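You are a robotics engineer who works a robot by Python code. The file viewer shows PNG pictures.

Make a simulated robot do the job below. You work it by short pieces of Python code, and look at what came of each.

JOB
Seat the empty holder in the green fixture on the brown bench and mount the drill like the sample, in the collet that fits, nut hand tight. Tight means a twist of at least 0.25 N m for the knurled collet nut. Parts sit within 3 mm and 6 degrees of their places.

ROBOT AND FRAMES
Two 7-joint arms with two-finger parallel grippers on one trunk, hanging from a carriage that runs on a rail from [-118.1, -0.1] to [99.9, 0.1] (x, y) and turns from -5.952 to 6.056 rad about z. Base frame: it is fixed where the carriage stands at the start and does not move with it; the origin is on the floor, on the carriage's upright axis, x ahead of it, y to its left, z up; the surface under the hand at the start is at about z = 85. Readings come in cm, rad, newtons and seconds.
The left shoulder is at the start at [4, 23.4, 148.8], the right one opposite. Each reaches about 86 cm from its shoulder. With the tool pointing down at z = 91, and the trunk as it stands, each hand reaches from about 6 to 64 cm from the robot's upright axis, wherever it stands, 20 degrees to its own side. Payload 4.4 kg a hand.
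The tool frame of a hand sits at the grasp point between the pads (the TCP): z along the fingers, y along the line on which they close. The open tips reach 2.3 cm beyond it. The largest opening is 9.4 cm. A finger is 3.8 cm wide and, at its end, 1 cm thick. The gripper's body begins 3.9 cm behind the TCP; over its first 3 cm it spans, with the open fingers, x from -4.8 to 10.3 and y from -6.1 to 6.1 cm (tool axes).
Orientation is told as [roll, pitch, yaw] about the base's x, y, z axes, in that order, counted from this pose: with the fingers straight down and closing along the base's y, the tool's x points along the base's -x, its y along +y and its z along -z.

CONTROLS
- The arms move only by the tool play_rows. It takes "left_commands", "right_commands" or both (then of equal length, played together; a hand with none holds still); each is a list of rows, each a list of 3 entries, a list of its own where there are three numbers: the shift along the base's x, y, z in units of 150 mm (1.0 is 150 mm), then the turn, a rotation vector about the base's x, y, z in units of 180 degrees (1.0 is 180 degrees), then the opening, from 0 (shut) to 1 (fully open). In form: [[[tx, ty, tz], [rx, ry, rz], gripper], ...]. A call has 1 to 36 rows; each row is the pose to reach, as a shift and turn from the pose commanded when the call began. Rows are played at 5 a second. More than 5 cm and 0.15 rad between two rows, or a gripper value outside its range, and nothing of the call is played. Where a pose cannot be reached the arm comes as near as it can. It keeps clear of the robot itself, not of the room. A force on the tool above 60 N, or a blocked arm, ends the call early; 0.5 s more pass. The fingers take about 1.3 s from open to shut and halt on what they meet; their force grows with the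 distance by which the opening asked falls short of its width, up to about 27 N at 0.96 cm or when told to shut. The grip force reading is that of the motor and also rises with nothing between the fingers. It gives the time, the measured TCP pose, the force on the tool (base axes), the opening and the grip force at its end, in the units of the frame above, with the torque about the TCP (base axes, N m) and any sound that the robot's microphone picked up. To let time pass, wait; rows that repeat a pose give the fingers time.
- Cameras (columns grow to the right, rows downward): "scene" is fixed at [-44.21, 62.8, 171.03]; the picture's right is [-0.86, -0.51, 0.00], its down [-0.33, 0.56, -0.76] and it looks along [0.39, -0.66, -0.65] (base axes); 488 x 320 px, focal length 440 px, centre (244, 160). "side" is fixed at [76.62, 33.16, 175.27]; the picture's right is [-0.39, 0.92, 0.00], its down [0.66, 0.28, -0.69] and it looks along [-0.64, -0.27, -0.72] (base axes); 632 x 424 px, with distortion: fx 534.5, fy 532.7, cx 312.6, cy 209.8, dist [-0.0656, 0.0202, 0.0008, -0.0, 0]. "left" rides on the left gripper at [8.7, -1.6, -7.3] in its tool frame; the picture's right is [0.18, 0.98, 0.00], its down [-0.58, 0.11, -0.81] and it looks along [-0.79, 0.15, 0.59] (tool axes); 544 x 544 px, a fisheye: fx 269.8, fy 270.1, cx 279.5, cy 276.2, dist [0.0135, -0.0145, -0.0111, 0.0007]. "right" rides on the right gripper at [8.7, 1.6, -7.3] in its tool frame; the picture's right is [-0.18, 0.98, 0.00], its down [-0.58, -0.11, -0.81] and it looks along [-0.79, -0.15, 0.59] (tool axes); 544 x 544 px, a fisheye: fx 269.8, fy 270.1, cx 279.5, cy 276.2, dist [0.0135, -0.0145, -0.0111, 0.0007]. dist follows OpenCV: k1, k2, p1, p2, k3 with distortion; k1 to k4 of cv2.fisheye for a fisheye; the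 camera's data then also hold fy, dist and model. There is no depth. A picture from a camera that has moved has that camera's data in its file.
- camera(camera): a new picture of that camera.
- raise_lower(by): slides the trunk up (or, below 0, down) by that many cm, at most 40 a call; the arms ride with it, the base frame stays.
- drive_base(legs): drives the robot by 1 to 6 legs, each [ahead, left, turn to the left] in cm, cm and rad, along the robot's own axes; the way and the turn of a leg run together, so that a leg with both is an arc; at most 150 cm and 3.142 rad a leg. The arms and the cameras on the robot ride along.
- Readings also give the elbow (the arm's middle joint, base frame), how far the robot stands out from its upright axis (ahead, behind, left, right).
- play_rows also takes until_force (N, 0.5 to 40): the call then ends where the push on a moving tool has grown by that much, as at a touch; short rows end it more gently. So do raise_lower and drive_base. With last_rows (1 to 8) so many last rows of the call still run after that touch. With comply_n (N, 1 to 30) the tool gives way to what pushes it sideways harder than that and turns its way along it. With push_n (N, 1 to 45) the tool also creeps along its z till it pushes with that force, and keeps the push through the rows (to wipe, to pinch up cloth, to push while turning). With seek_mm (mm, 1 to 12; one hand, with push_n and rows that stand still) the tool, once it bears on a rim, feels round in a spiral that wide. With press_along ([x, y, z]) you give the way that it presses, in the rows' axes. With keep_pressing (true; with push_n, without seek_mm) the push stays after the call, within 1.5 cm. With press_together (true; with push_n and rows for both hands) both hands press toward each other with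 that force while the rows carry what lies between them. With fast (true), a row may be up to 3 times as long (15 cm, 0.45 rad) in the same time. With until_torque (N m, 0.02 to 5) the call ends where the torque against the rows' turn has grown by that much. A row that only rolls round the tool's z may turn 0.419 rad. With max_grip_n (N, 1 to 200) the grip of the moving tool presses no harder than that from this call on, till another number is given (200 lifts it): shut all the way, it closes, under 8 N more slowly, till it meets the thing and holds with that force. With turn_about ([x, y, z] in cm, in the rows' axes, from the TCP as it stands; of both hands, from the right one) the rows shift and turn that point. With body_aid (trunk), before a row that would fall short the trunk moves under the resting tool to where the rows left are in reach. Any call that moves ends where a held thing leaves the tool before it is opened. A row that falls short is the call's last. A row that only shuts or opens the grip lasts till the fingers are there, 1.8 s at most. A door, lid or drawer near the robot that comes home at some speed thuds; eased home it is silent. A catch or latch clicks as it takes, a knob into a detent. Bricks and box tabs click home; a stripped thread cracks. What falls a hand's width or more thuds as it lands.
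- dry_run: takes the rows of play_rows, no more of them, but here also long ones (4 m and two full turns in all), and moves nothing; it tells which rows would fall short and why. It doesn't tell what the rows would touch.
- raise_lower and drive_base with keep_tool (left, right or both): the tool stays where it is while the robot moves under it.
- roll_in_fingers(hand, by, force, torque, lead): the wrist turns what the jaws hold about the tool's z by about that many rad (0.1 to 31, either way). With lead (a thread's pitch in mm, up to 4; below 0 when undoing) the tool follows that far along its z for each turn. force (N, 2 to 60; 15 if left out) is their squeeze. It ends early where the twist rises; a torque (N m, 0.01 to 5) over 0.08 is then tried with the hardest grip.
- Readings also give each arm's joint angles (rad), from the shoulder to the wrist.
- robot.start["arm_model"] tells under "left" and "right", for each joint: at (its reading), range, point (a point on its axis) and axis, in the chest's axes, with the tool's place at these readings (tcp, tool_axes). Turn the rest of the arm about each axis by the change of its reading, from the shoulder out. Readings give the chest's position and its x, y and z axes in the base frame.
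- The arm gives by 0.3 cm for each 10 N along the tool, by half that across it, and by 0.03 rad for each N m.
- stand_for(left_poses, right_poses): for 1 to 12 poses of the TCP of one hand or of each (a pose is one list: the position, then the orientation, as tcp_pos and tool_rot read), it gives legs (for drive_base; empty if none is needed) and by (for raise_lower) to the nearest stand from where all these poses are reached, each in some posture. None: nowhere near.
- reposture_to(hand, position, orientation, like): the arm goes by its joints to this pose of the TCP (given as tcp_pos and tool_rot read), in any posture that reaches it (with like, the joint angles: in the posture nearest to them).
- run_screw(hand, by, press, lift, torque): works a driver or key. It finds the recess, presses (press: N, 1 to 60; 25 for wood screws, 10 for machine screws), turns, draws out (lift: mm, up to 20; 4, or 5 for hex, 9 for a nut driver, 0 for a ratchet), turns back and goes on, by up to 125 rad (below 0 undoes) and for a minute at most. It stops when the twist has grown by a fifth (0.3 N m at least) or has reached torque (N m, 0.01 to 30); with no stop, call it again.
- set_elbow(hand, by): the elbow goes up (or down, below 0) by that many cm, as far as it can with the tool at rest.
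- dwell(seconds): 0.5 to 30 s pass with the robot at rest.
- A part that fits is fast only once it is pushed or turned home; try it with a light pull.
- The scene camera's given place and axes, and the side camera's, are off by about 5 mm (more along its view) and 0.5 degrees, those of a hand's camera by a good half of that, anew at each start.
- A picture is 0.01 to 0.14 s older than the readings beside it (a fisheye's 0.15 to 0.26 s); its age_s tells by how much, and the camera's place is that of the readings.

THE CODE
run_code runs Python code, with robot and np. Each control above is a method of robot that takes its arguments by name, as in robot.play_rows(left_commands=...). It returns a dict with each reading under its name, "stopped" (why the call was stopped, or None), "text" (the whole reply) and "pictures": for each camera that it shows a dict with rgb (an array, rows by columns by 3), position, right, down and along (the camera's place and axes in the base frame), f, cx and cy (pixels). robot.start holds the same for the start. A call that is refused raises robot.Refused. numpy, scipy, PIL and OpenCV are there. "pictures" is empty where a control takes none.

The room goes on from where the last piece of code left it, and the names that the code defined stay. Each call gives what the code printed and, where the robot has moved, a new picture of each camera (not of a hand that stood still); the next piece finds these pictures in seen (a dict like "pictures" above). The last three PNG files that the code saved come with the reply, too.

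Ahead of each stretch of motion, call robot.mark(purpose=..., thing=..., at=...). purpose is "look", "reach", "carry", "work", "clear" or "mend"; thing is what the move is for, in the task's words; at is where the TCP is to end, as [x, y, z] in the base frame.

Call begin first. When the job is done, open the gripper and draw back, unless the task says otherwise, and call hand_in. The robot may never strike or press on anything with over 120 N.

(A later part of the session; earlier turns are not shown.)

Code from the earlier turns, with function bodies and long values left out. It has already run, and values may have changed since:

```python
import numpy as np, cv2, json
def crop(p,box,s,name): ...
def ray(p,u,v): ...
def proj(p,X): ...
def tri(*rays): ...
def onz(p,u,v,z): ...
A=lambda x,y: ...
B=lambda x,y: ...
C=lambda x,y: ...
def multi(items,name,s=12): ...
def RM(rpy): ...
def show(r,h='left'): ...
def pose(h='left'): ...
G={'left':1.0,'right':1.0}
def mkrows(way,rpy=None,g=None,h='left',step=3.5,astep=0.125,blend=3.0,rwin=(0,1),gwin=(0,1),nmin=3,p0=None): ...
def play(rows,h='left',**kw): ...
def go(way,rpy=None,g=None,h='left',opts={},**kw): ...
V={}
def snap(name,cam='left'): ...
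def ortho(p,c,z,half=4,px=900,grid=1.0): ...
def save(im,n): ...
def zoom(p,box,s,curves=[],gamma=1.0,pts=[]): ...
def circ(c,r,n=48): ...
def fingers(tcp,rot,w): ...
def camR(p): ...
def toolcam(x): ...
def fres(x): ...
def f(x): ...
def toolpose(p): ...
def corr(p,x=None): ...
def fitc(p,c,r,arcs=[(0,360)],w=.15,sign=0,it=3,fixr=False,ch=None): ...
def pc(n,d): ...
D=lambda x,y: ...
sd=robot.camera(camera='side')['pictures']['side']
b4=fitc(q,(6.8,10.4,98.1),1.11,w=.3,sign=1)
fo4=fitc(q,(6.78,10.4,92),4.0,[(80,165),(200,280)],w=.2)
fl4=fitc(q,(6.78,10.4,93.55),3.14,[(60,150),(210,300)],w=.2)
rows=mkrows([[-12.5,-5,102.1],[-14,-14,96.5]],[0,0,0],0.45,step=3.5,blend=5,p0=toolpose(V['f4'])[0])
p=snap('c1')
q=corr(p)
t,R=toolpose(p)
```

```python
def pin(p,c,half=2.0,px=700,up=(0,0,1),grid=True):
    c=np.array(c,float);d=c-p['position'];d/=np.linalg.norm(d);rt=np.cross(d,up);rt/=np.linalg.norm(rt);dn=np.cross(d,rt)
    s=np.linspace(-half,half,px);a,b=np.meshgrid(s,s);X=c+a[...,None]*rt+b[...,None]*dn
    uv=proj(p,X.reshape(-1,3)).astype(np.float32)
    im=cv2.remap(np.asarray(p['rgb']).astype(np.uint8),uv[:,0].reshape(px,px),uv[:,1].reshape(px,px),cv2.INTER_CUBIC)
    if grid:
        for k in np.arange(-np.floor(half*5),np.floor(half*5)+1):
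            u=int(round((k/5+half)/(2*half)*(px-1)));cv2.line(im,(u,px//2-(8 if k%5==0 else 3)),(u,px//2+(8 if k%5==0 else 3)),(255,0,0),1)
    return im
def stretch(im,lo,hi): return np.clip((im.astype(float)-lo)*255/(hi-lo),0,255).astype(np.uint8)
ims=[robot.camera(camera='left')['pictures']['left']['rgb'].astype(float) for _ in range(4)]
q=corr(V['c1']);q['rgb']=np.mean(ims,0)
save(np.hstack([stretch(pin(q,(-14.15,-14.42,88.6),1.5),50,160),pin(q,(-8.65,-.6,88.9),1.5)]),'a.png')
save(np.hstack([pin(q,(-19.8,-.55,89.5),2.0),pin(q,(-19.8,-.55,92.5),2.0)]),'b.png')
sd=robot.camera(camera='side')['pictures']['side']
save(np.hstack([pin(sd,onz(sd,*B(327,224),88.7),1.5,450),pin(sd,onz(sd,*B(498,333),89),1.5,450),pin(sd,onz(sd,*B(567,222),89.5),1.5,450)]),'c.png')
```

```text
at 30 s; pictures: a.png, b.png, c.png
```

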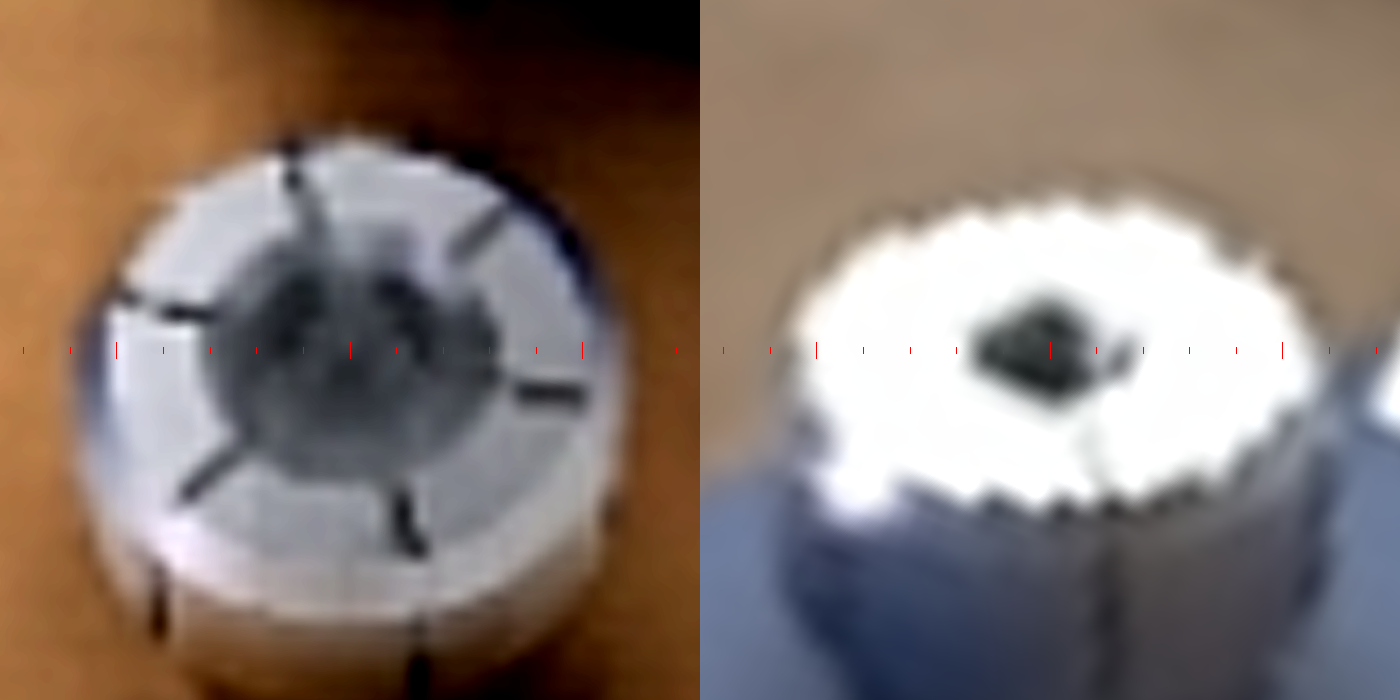

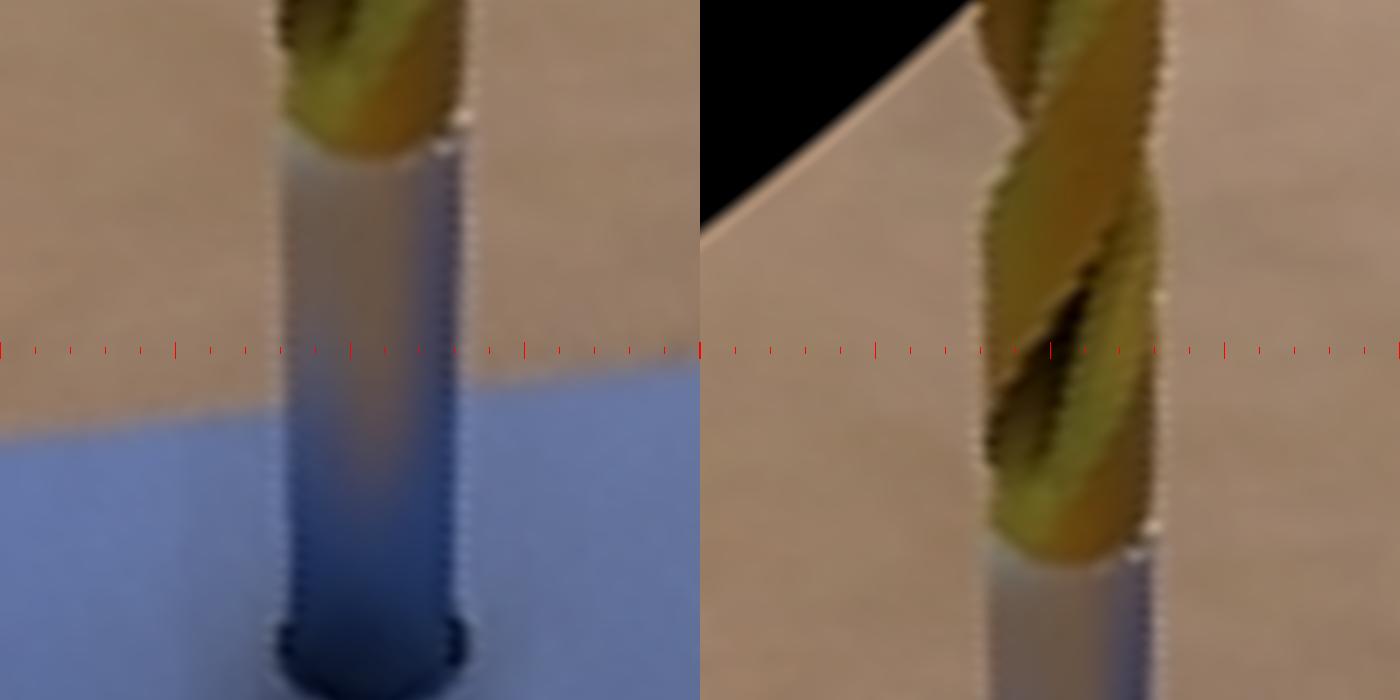

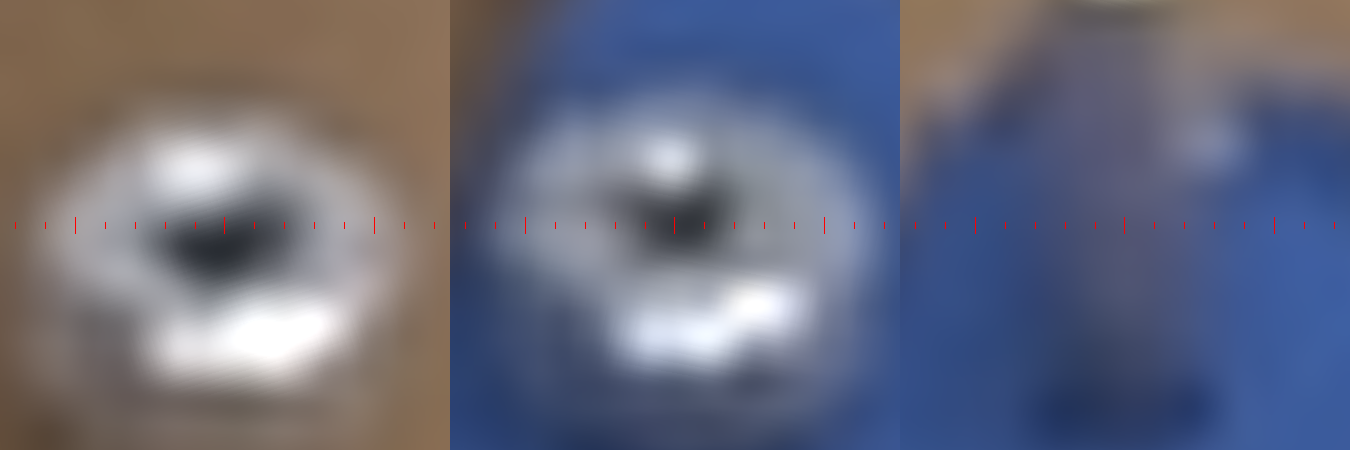

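```python
q=corr(V['c1'])
cb1=fitc(q,(-14.15,-14.42,88.6),.64,[(70,300)],w=.12,sign=1);pc('mouth',cb1)
robot.mark(purpose='reach',thing='collet that fits',at=[-14.17,-14.42,90.1])
r=go([[-14.17,-14.42,93],[-14.17,-14.42,90.1]],[0,0,0],0.40,step=1.6,p0=toolpose(V['c1'])[0])
p=snap('c2');q=corr(p);t,R=toolpose(p);print(t)
cb2=fitc(q,(-14.15,-14.42,88.6),.64,[(70,300)],w=.2,sign=1);pc('mouth',cb2)
save(np.hstack([stretch(ortho(q,(-14.15,-14.42),88.6,2.5,700),10,160),stretch(pin(q,(-14.15,-14.42,87.3),2.5),10,160)]),'a.png')
```

```text
mouth [-14.148 -14.417  88.6  ] 0.648 (56, 58) 0.012
t 31.8 stop None | left pos [-14.09, -14.26, 90.21] rot [-0.002, 0.003, -0.006] F [0.2, 0.1, 0.2] M [-0.03, 0.02, 0.02] w 4.24 g 0.1
   q [0.431, -0.106, -1.496, 1.22, 0.435, -1.379, 1.388] elbow [-20.55, 16.29, 115.51] chest [-40.22, -0.09, 148.8]
    ["left joints allow a turn about the tool's z of: [4.887, -1.222]"]
[-14.18604974 -14.33417961  90.28780029]
mouth [-14.089 -14.328  88.6  ] 0.634 (57, 58) 0.007
at 32 s; pictures: scene, left, side, a.png
```

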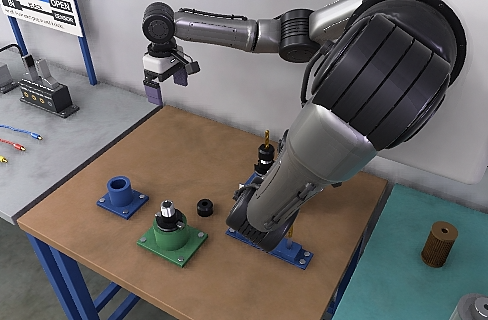

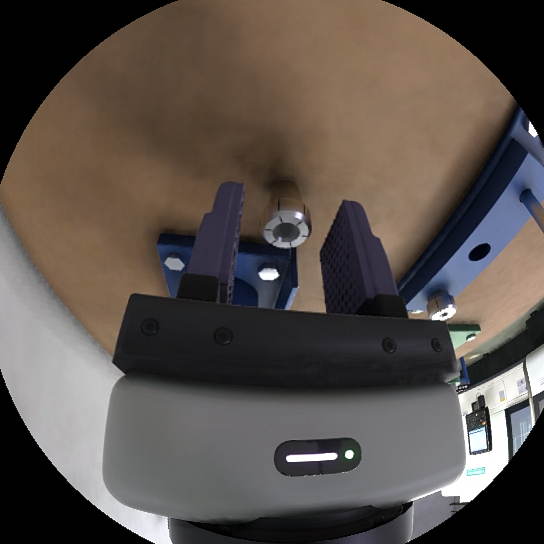

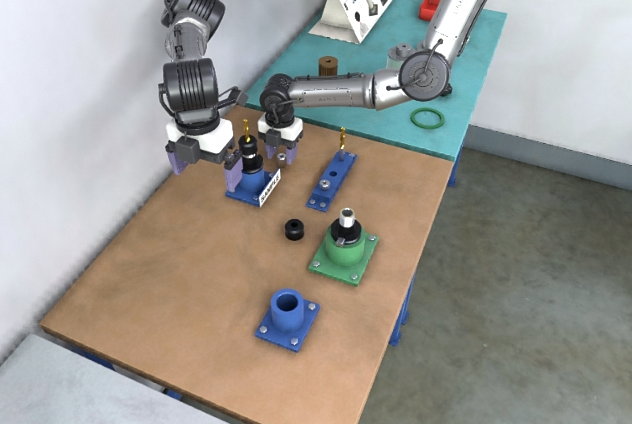

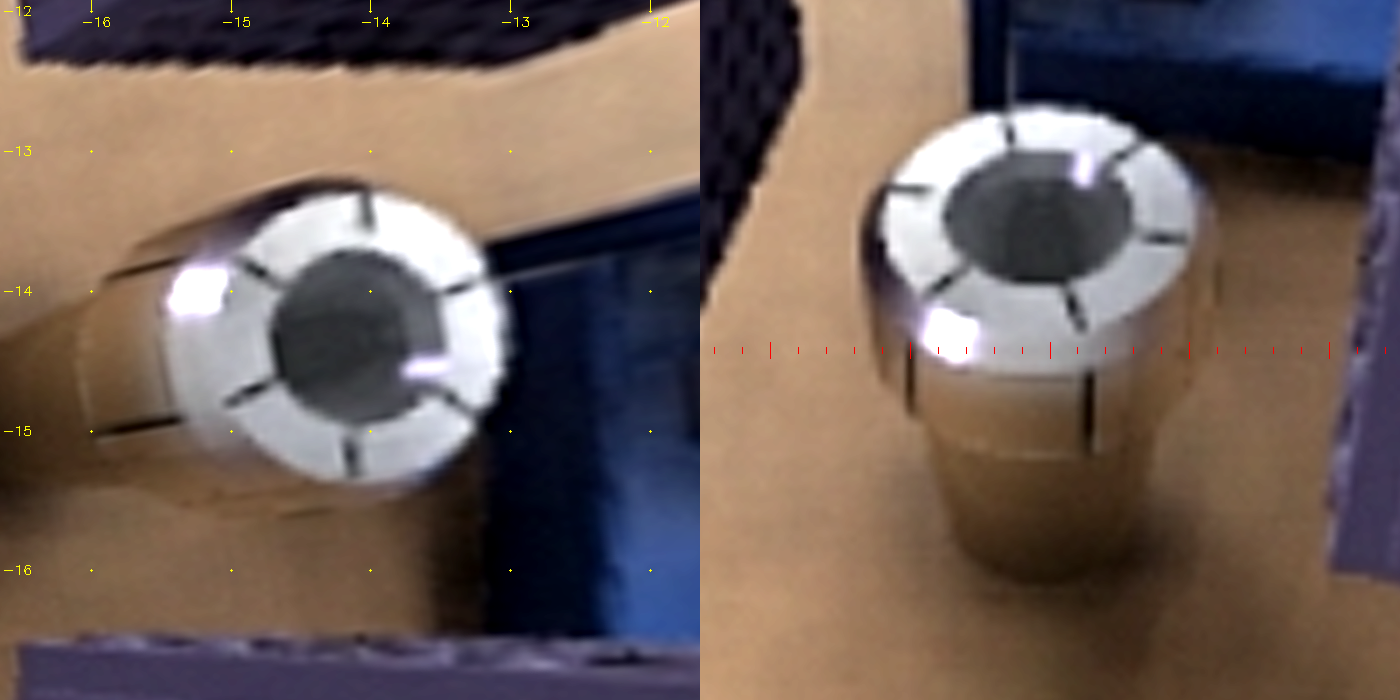

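```python
sh=[0.04/15,0,-0.3/15]
r=play([[sh,[0,0,0],0.34],[sh,[0,0,0],0.0],[sh,[0,0,0],0.0]])
p=snap('c3');q=corr(p);t,R=toolpose(p);print(t)
cb3=fitc(q,(-14.1,-14.33,88.55),.64,[(70,300)],w=.2,sign=1);pc('mouth',cb3)
if 2.0<r['left_width']<2.7:
    robot.mark(purpose='carry',thing='collet that fits',at=[6.85,10.4,104.2])
    r=go([[-14.1,-14.0,98],[-11,-5,104.5],[6.85,10.4,104.2]],[0,0,0],0.0,step=3.5,blend=5,p0=t)
    p=snap('c4');q=corr(p);t4,R=toolpose(p);print(t4)
    cb4=fitc(q,t4+cb3['c']-t,.64,[(70,300)],w=.2,sign=1);pc('mouth',cb4)
    save(np.hstack([ortho(q,(6.9,10.4),98.1,3,700),pin(q,(6.9,10.4,100.2),3.5)]),'a.png')
```

```text
t 32.7 stop None | left pos [-14.08, -14.24, 89.92] rot [-0.002, 0.003, -0.006] F [-1.2, -0.2, 2.6] M [0.03, 0.01, 0.04] w 2.33 g 27.2
   q [0.429, -0.112, -1.496, 1.206, 0.433, -1.37, 1.384] elbow [-20.8, 16.11, 115.29] chest [-40.22, -0.09, 148.8]
    ["left joints allow a turn about the tool's z of: [4.887, -1.047]"]
[-14.06350668 -14.33842116  89.90095355]
mouth [-14.058 -14.373  88.55 ] 0.636 (54, 58) 0.009
t 36.5 stop None | left pos [6.94, 10.39, 104.02] rot [0.001, -0.005, 0.004] F [0.0, 0.6, -0.4] M [0.0, -0.01, 0.02] w 2.33 g 27.0
   q [0.73, 0.436, -1.194, 1.599, 0.822, -1.543, 1.019] elbow [-12.34, 36.78, 123.19] chest [-40.22, -0.09, 148.78]
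    ["left joints allow a turn about the tool's z of: [4.363, -2.793]"]
[  6.81783302  10.35403427 104.10564645]
mouth [  6.831  10.331 102.755] 0.626 (57, 58) 0.017
at 36 s; pictures: scene, left, side, a.png
```

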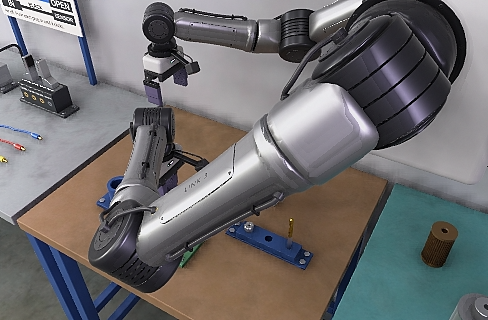

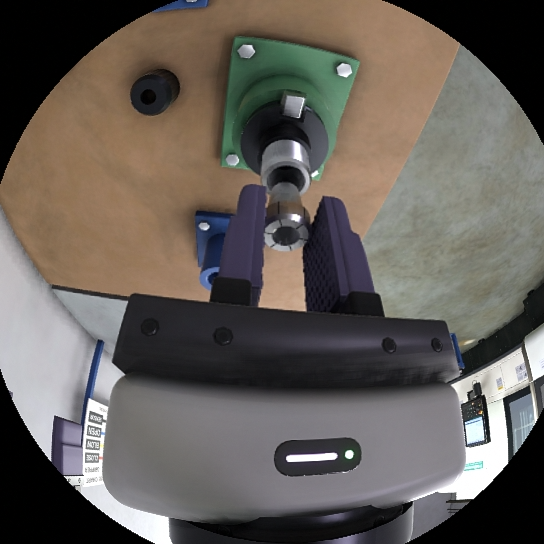

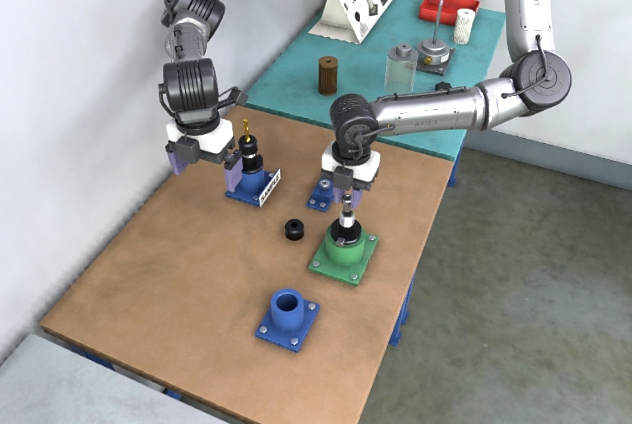

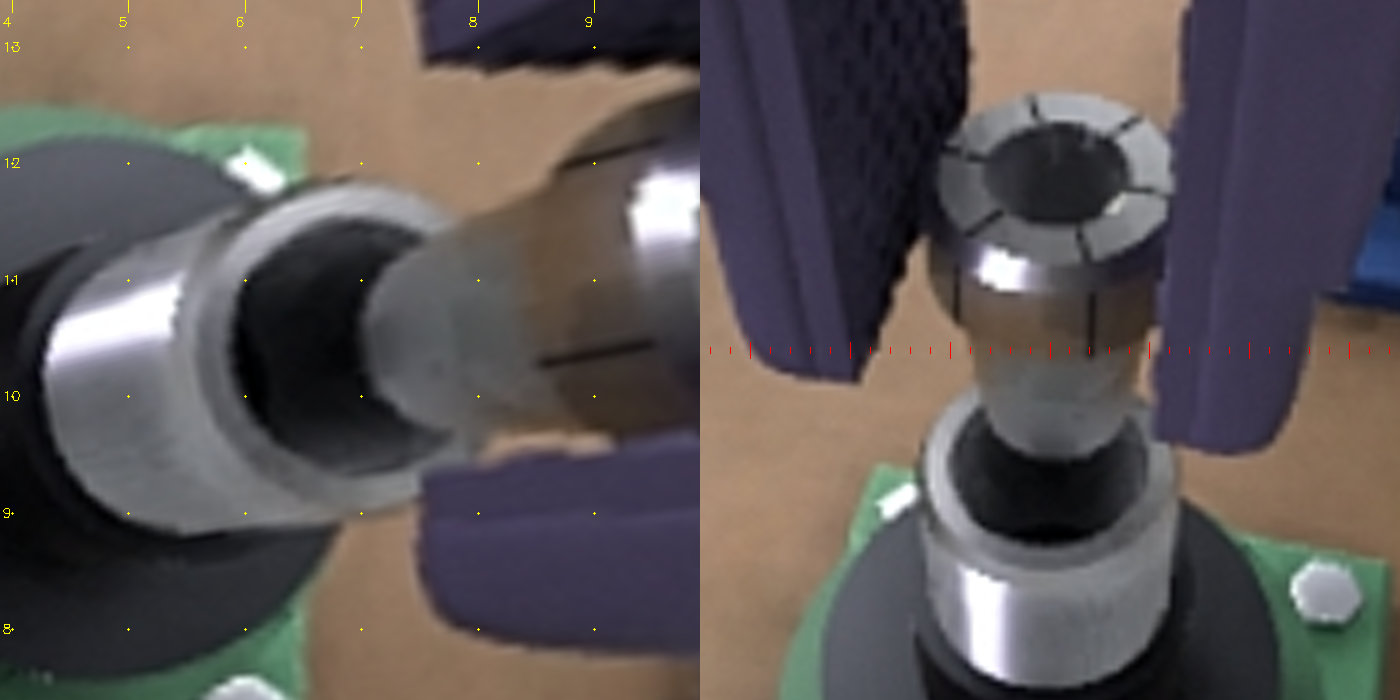

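```python
q=corr(V['c4'])
b5=fitc(q,(7.0,10.4,98.1),1.115,[(60,295)],w=.2,sign=1);pc('bore',b5)
fo5=fitc(q,(6.9,10.4,92),4.0,[(80,165),(200,280)],w=.2);pc('fix outer',fo5)
ft=fitc(q,(6.85,10.33,cb4['c'][2]-3.5),.8,[(120,240)],w=.2,sign=-1);pc('foot',ft)
d=(b5['c'][:2]*2+fo5['c'][:2])/3-(cb4['c'][:2]+ft['c'][:2])/2;print(d)
```

```text
bore [ 6.982 10.435 98.1  ] 1.111 (59, 59) 0.019
fix outer [ 6.967 10.405 92.   ] 3.969 (34, 42) 0.019
foot [ 6.99  10.348 99.255] 0.756 (30, 30) 0.012
[0.06705382 0.08533632]
at 36 s; pictures: none, as the robot has not moved
```

```python
robot.mark(purpose='carry',thing='collet that fits',at=[6.9,10.43,100.5])
rows=[[[0.07/15,0.085/15,-z/15],[0,0,0],0.0] for z in [.4,.9,1.4,1.9,2.4,2.8,3.1,3.35,3.55,3.75,3.95,4.15]]
r=play(rows,until_force=5)
p=snap('c5');q=corr(p);t5,R=toolpose(p);print(t5)
cb5=fitc(q,t5+cb4['c']-t4,.64,[(70,300)],w=.2,sign=1);pc('mouth',cb5)
save(pin(q,(6.9,10.4,98.3),3.0,900),'a.png')
```

```text
t 38.8 stop stopped in row 9 (left hand): the force on the tool changed by as much as was asked; the commanded pose now lies on the row's line, as far along as the tool got | left pos [6.84, 10.42, 100.87] rot [0.001, -0.004, 0.002] F [-2.3, -1.0, -0.1] M [-0.05, 0.08, 0.02] w 2.33 g 27.3
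   q [0.698, 0.415, -1.206, 1.517, 0.792, -1.473, 0.984] elbow [-12.99, 35.95, 121.96] chest [-40.24, -0.1, 148.78]
    ["left joints allow a turn about the tool's z of: [4.363, -2.793]", "stopped in row 9 (left hand): the force on the tool changed by as much as was asked; the commanded pose now lies on the row's line, as far along as the tool got"]
[  6.77806662  10.44608611 100.84316138]
mouth [ 6.796 10.419 99.492] 0.635 (56, 58) 0.011
at 39 s; pictures: scene, left, side, a.png
```

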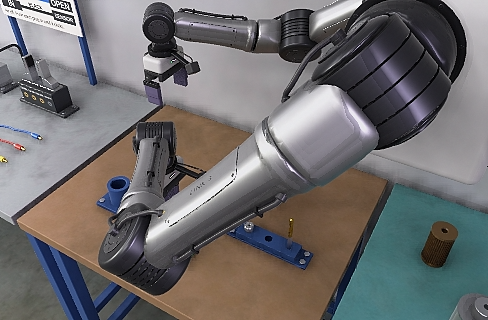

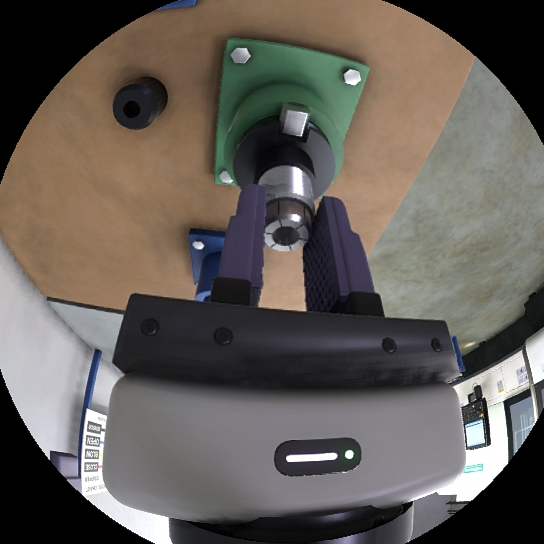

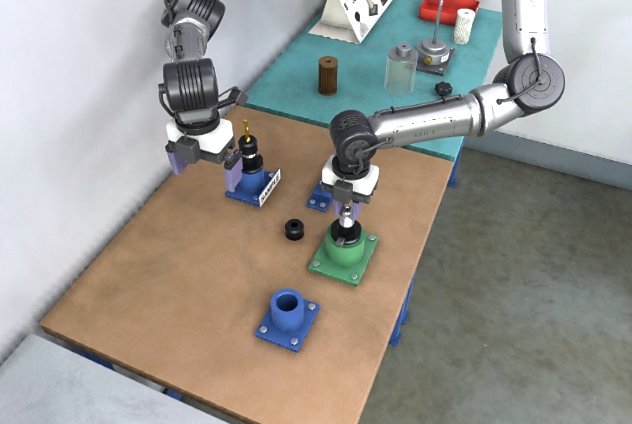

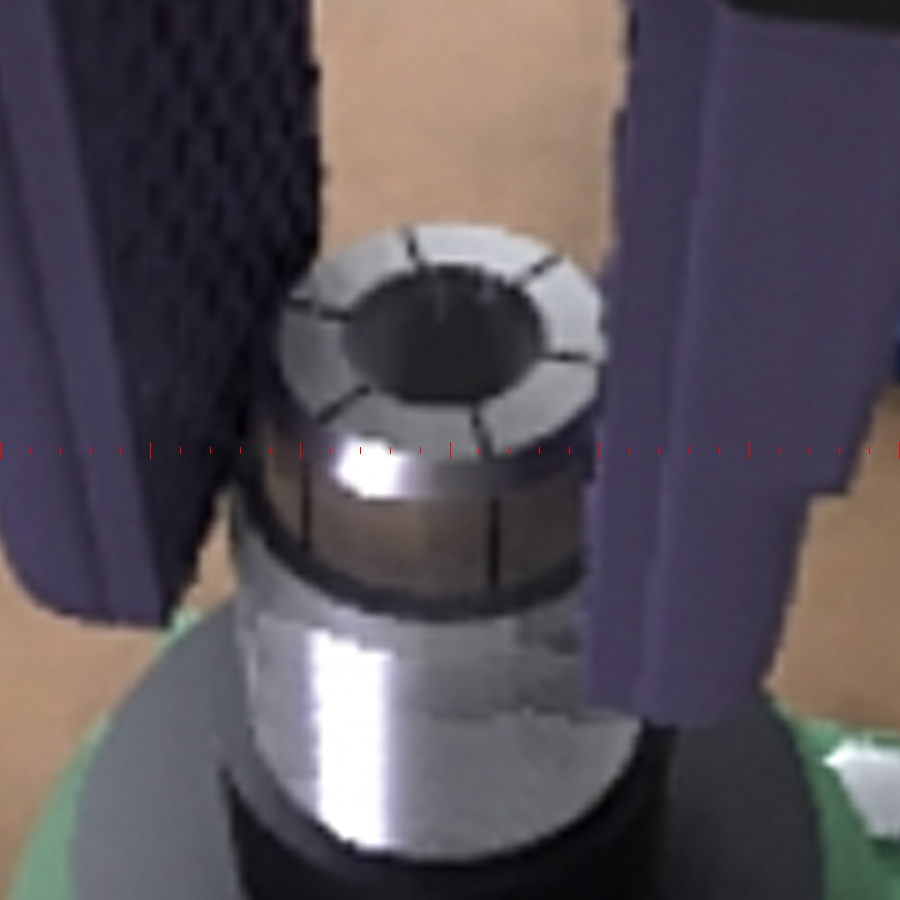

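```python
robot.mark(purpose='work',thing='collet that fits',at=[6.75,10.4,100.6])
rows=[[[-0.06/15,-0.03/15,-z/15],[0,0,0],0.0] for z in [.1,.2,.3,.4,.5,.6]]
r=play(rows,until_force=8)
p=snap('c6');q=corr(p);t6,R=toolpose(p);print(t6)
cb6=fitc(q,t6+cb4['c']-t4,.64,[(70,300)],w=.2,sign=1);pc('mouth',cb6)
save(pin(q,(6.9,10.4,98.3),3.0,900),'a.png')
```

```text
t 40.4 stop stopped in row 5 (left hand): the force on the tool changed by as much as was asked; the commanded pose now lies on the row's line, as far along as the tool got | left pos [6.84, 10.38, 100.87] rot [0.005, -0.003, 0.004] F [-2.8, 1.6, 1.1] M [0.01, 0.07, 0.02] w 2.33 g 27.1
   q [0.698, 0.414, -1.206, 1.515, 0.789, -1.477, 0.986] elbow [-13.15, 35.97, 122.15] chest [-40.24, -0.07, 148.78]
    ["left joints allow a turn about the tool's z of: [4.363, -2.793]", "stopped in row 5 (left hand): the force on the tool changed by as much as was asked; the commanded pose now lies on the row's line, as far along as the tool got"]
[  6.73124644  10.33854052 100.82903235]
mouth [ 6.746 10.315 99.478] 0.631 (56, 58) 0.011
at 40 s; pictures: scene, side, a.png
```

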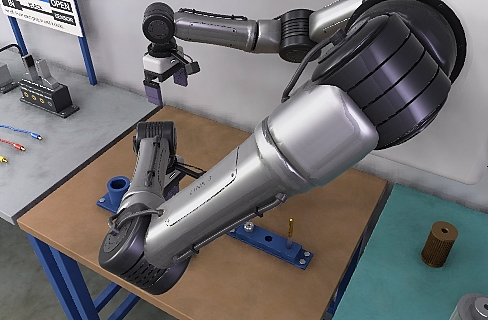

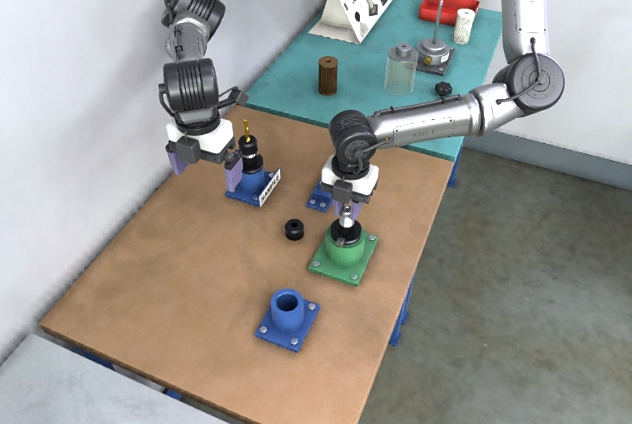

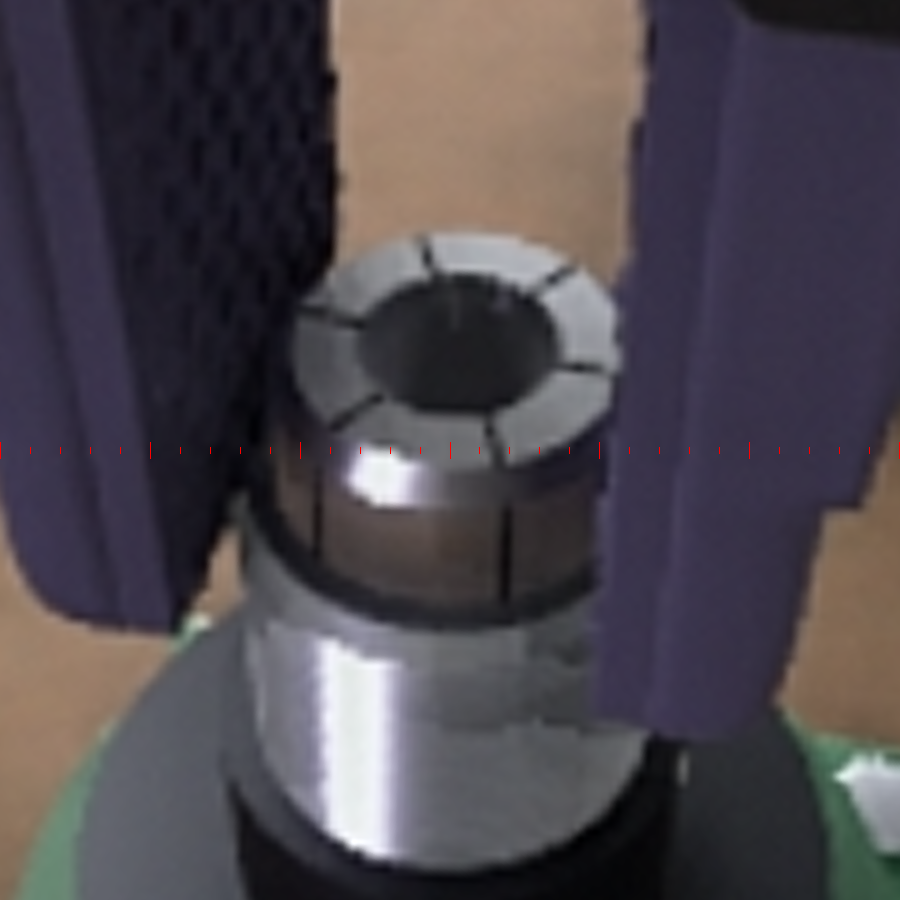

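```python
rs=[]
for k in('f1','f2','f3','f4','c4','c5'):
    q=corr(V[k]);d=fitc(q,(5.35,-1.9,88.1),.75,w=.3,sign=1);pc(k,d);u=d['c']-q['position'];rs.append((q['position'],u/np.linalg.norm(u)))
print(tri(*rs))
robot.mark(purpose='clear',thing='collet that fits',at=[6.75,10.38,103.3])
G['left']=0.36
rows=[[[0,0,0],[0,0,0],0.36]]+mkrows([[6.75,10.38,103.3]],[0,0,0],0.5,step=1.5,p0=t6)
r=play(rows)
p=snap('c7');q=corr(p);t7,R=toolpose(p);print(t7)
cb7=fitc(q,(6.8,10.38,99.45),.635,[(0,360)],w=.25,sign=1);pc('mouth',cb7)
fo7=fitc(q,(6.85,10.4,92),4.0,[(80,165),(200,280)],w=.2);pc('fix outer',fo7)
save(pin(q,(6.85,10.4,98.3),3.0,900),'a.png')
```

```text
f1 [ 5.33  -1.911 88.1  ] 0.782 (88, 90) 0.013
f2 [ 5.481 -1.937 88.1  ] 0.779 (90, 90) 0.013
f3 [ 5.45  -1.824 88.1  ] 0.782 (90, 90) 0.012
f4 [ 5.521 -1.986 88.1  ] 0.783 (84, 90) 0.014
c4 [ 5.641 -1.938 88.1  ] 0.786 (86, 90) 0.015
c5 [ 5.57  -1.941 88.1  ] 0.782 (88, 90) 0.013
(array([ 5.5680612 , -2.02076238, 87.91233254]), [np.float64(0.17601946604134475), np.float64(0.025318874213524106), np.float64(0.0638621391058205), np.float64(0.053292403821901486), np.float64(0.12722698043779906), np.float64(0.06713512391829872)])
t 42.0 stop None | left pos [6.94, 10.51, 103.28] rot [-0.002, 0.003, 0.0] F [-0.7, 0.0, -0.3] M [-0.03, -0.01, 0.0] w 4.71 g 0.2
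   q [0.717, 0.429, -1.183, 1.576, 0.819, -1.531, 0.998] elbow [-12.71, 36.88, 122.79] chest [-40.22, -0.08, 148.78]
    ["left joints allow a turn about the tool's z of: [4.363, -2.793]"]
[  6.88902883  10.45083678 103.37746301]
mouth [ 6.932 10.427 99.45 ] 0.632 (74, 90) 0.014
fix outer [ 6.928 10.427 92.   ] 3.999 (32, 42) 0.014
at 42 s; pictures: scene, left, side, a.png
```

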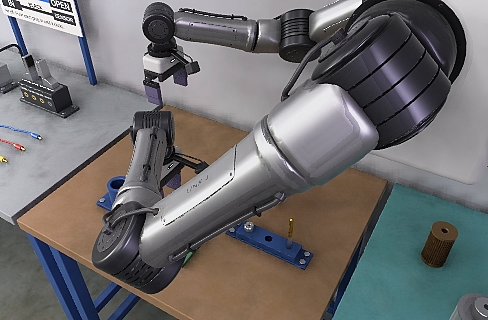

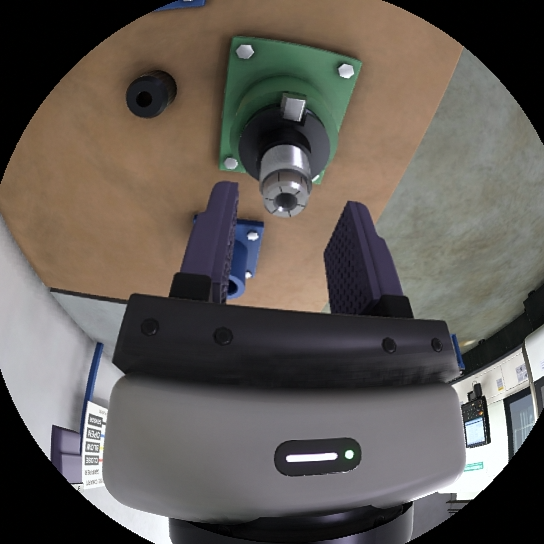

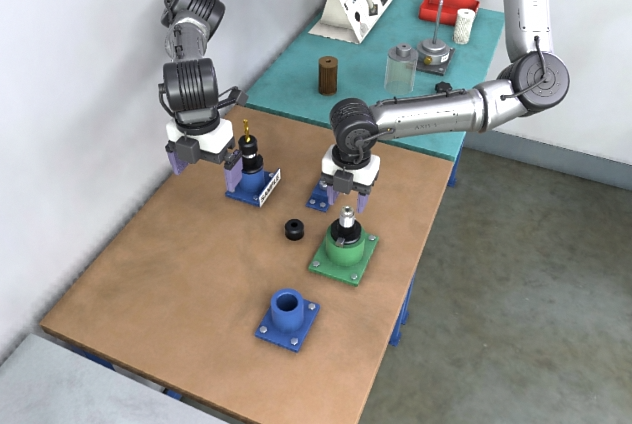

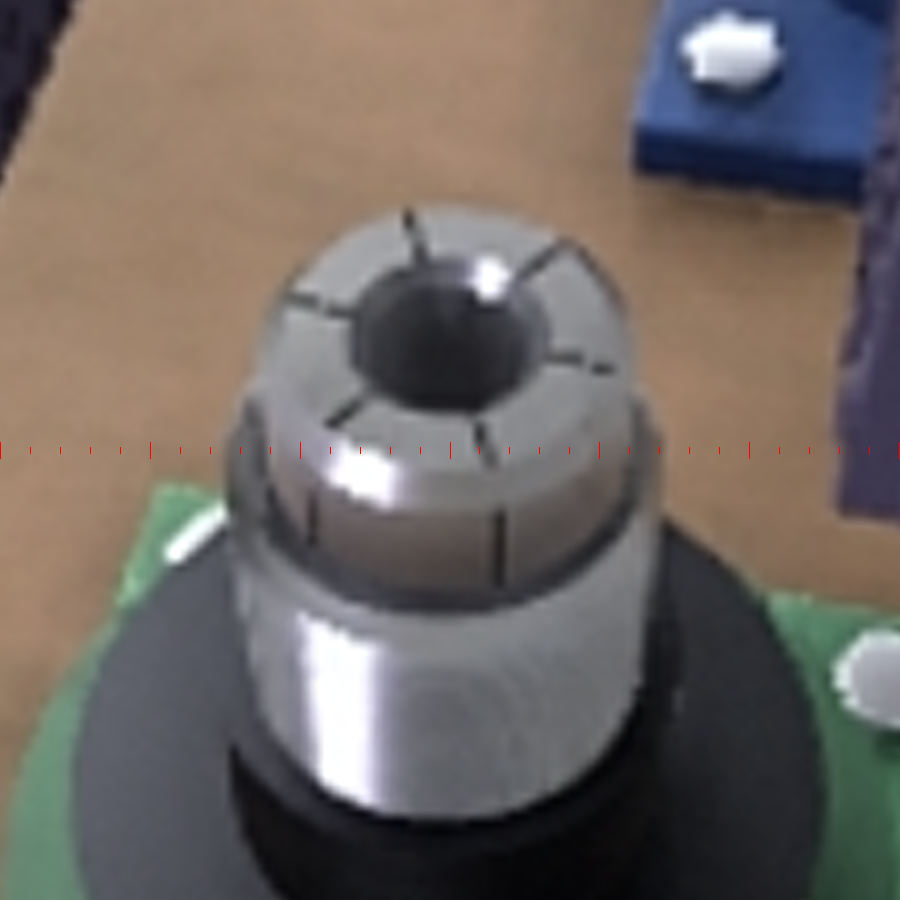

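```python
robot.mark(purpose='reach',thing='collet nut',at=[5.5,-1.95,88.1])
r=go([[5.7,-1.5,103.0],[5.5,-1.95,92.5]],[0,0,0],0.62,step=3.0,blend=5,p0=t7)
p=snap('n1');q=corr(p);t,R=toolpose(p);print(t)
n1=fitc(q,(5.5,-1.95,88.1),.78,w=.3,sign=1);pc('hole',n1)
n1b=fitc(q,(5.5,-1.95,85),2.1,[(125,250)],w=.3);pc('bottom',n1b)
save(np.hstack([stretch(ortho(q,(5.5,-1.95),88.1,3,700),0,130),stretch(pin(q,(5.5,-1.95,86.8),3),0,130)]),'a.png')
```

```text
t 44.4 stop None | left pos [5.47, -1.91, 92.37] rot [-0.006, -0.002, -0.004] F [0.1, -0.5, -0.7] M [-0.02, 0.0, -0.04] w 5.82 g 0.0
   q [0.653, 0.065, -1.285, 1.079, 0.668, -1.295, 0.995] elbow [-13.17, 23.1, 119.49] chest [-40.38, -0.18, 148.84]
    ["left joints allow a turn about the tool's z of: [4.189, -2.443]"]
[ 5.38373124 -1.983615   92.32105892]
hole [ 5.389 -2.087 88.1  ] 0.772 (90, 90) 0.009
bottom [ 5.551 -2.055 85.   ] 2.138 (32, 32) 0.008
at 44 s; pictures: scene, left, side, a.png
```

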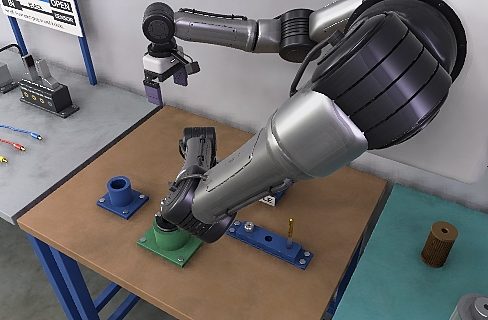

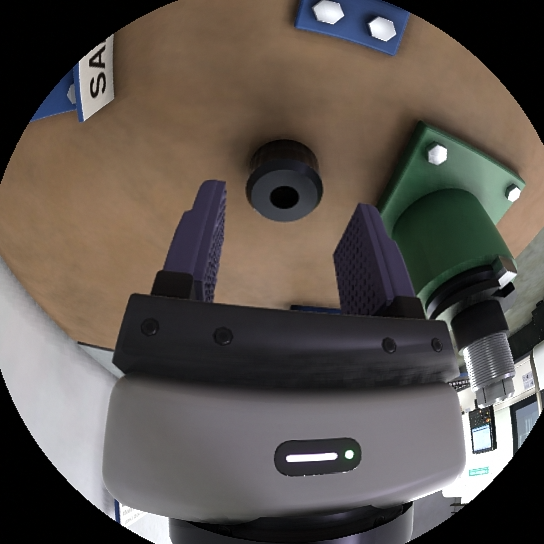

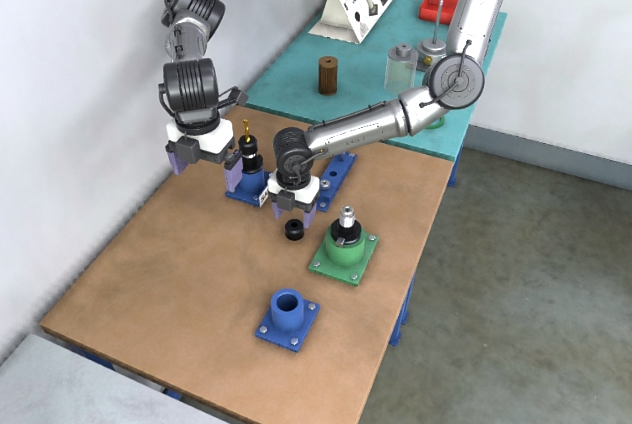

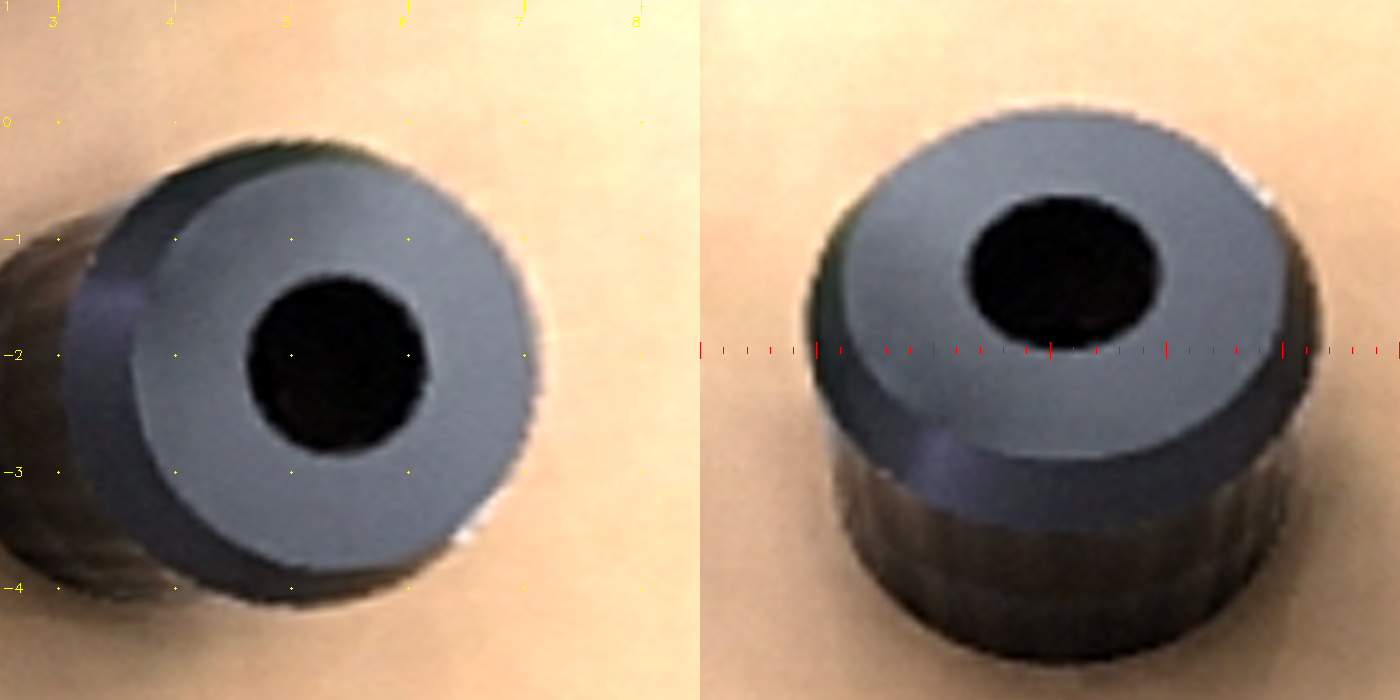

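```python
q=corr(V['n1']);save(pin(q,(6.85,10.4,97.3),2.5,1000),'b.png')
t=toolpose(V['n1'])[0]
r=go([[5.47,-2.07,88.15]],[0,0,0],0.56,step=1.5,p0=t)
p=snap('n2');q=corr(p);t,R=toolpose(p);print(t)
n2=fitc(q,(5.45,-2.05,88.1),.78,w=.3,sign=1);pc('hole',n2)
n2b=fitc(q,(5.5,-2.05,85),2.13,[(125,250)],w=.3);pc('bottom',n2b)
save(np.hstack([stretch(ortho(q,(5.5,-1.95),88.1,3,700),0,130),stretch(pin(q,(5.5,-1.95,86.8),3),0,130)]),'a.png')
```

```text
t 45.6 stop None | left pos [5.47, -1.85, 88.36] rot [-0.001, 0.0, -0.003] F [-0.1, 0.7, -0.2] M [-0.01, -0.01, 0.01] w 5.28 g 0.1
   q [0.637, -0.01, -1.285, 0.871, 0.661, -1.176, 0.92] elbow [-13.77, 20.15, 119.54] chest [-40.38, -0.17, 148.84]
    ["left joints allow a turn about the tool's z of: [4.189, -2.269]"]
[ 5.49169162 -1.91915051 88.39891124]
hole [ 5.482 -1.874 88.1  ] 0.787 (90, 90) 0.013
bottom [ 5.639 -1.849 85.   ] 2.173 (31, 32) 0.009
at 46 s; pictures: scene, left, side, b.png, a.png
```

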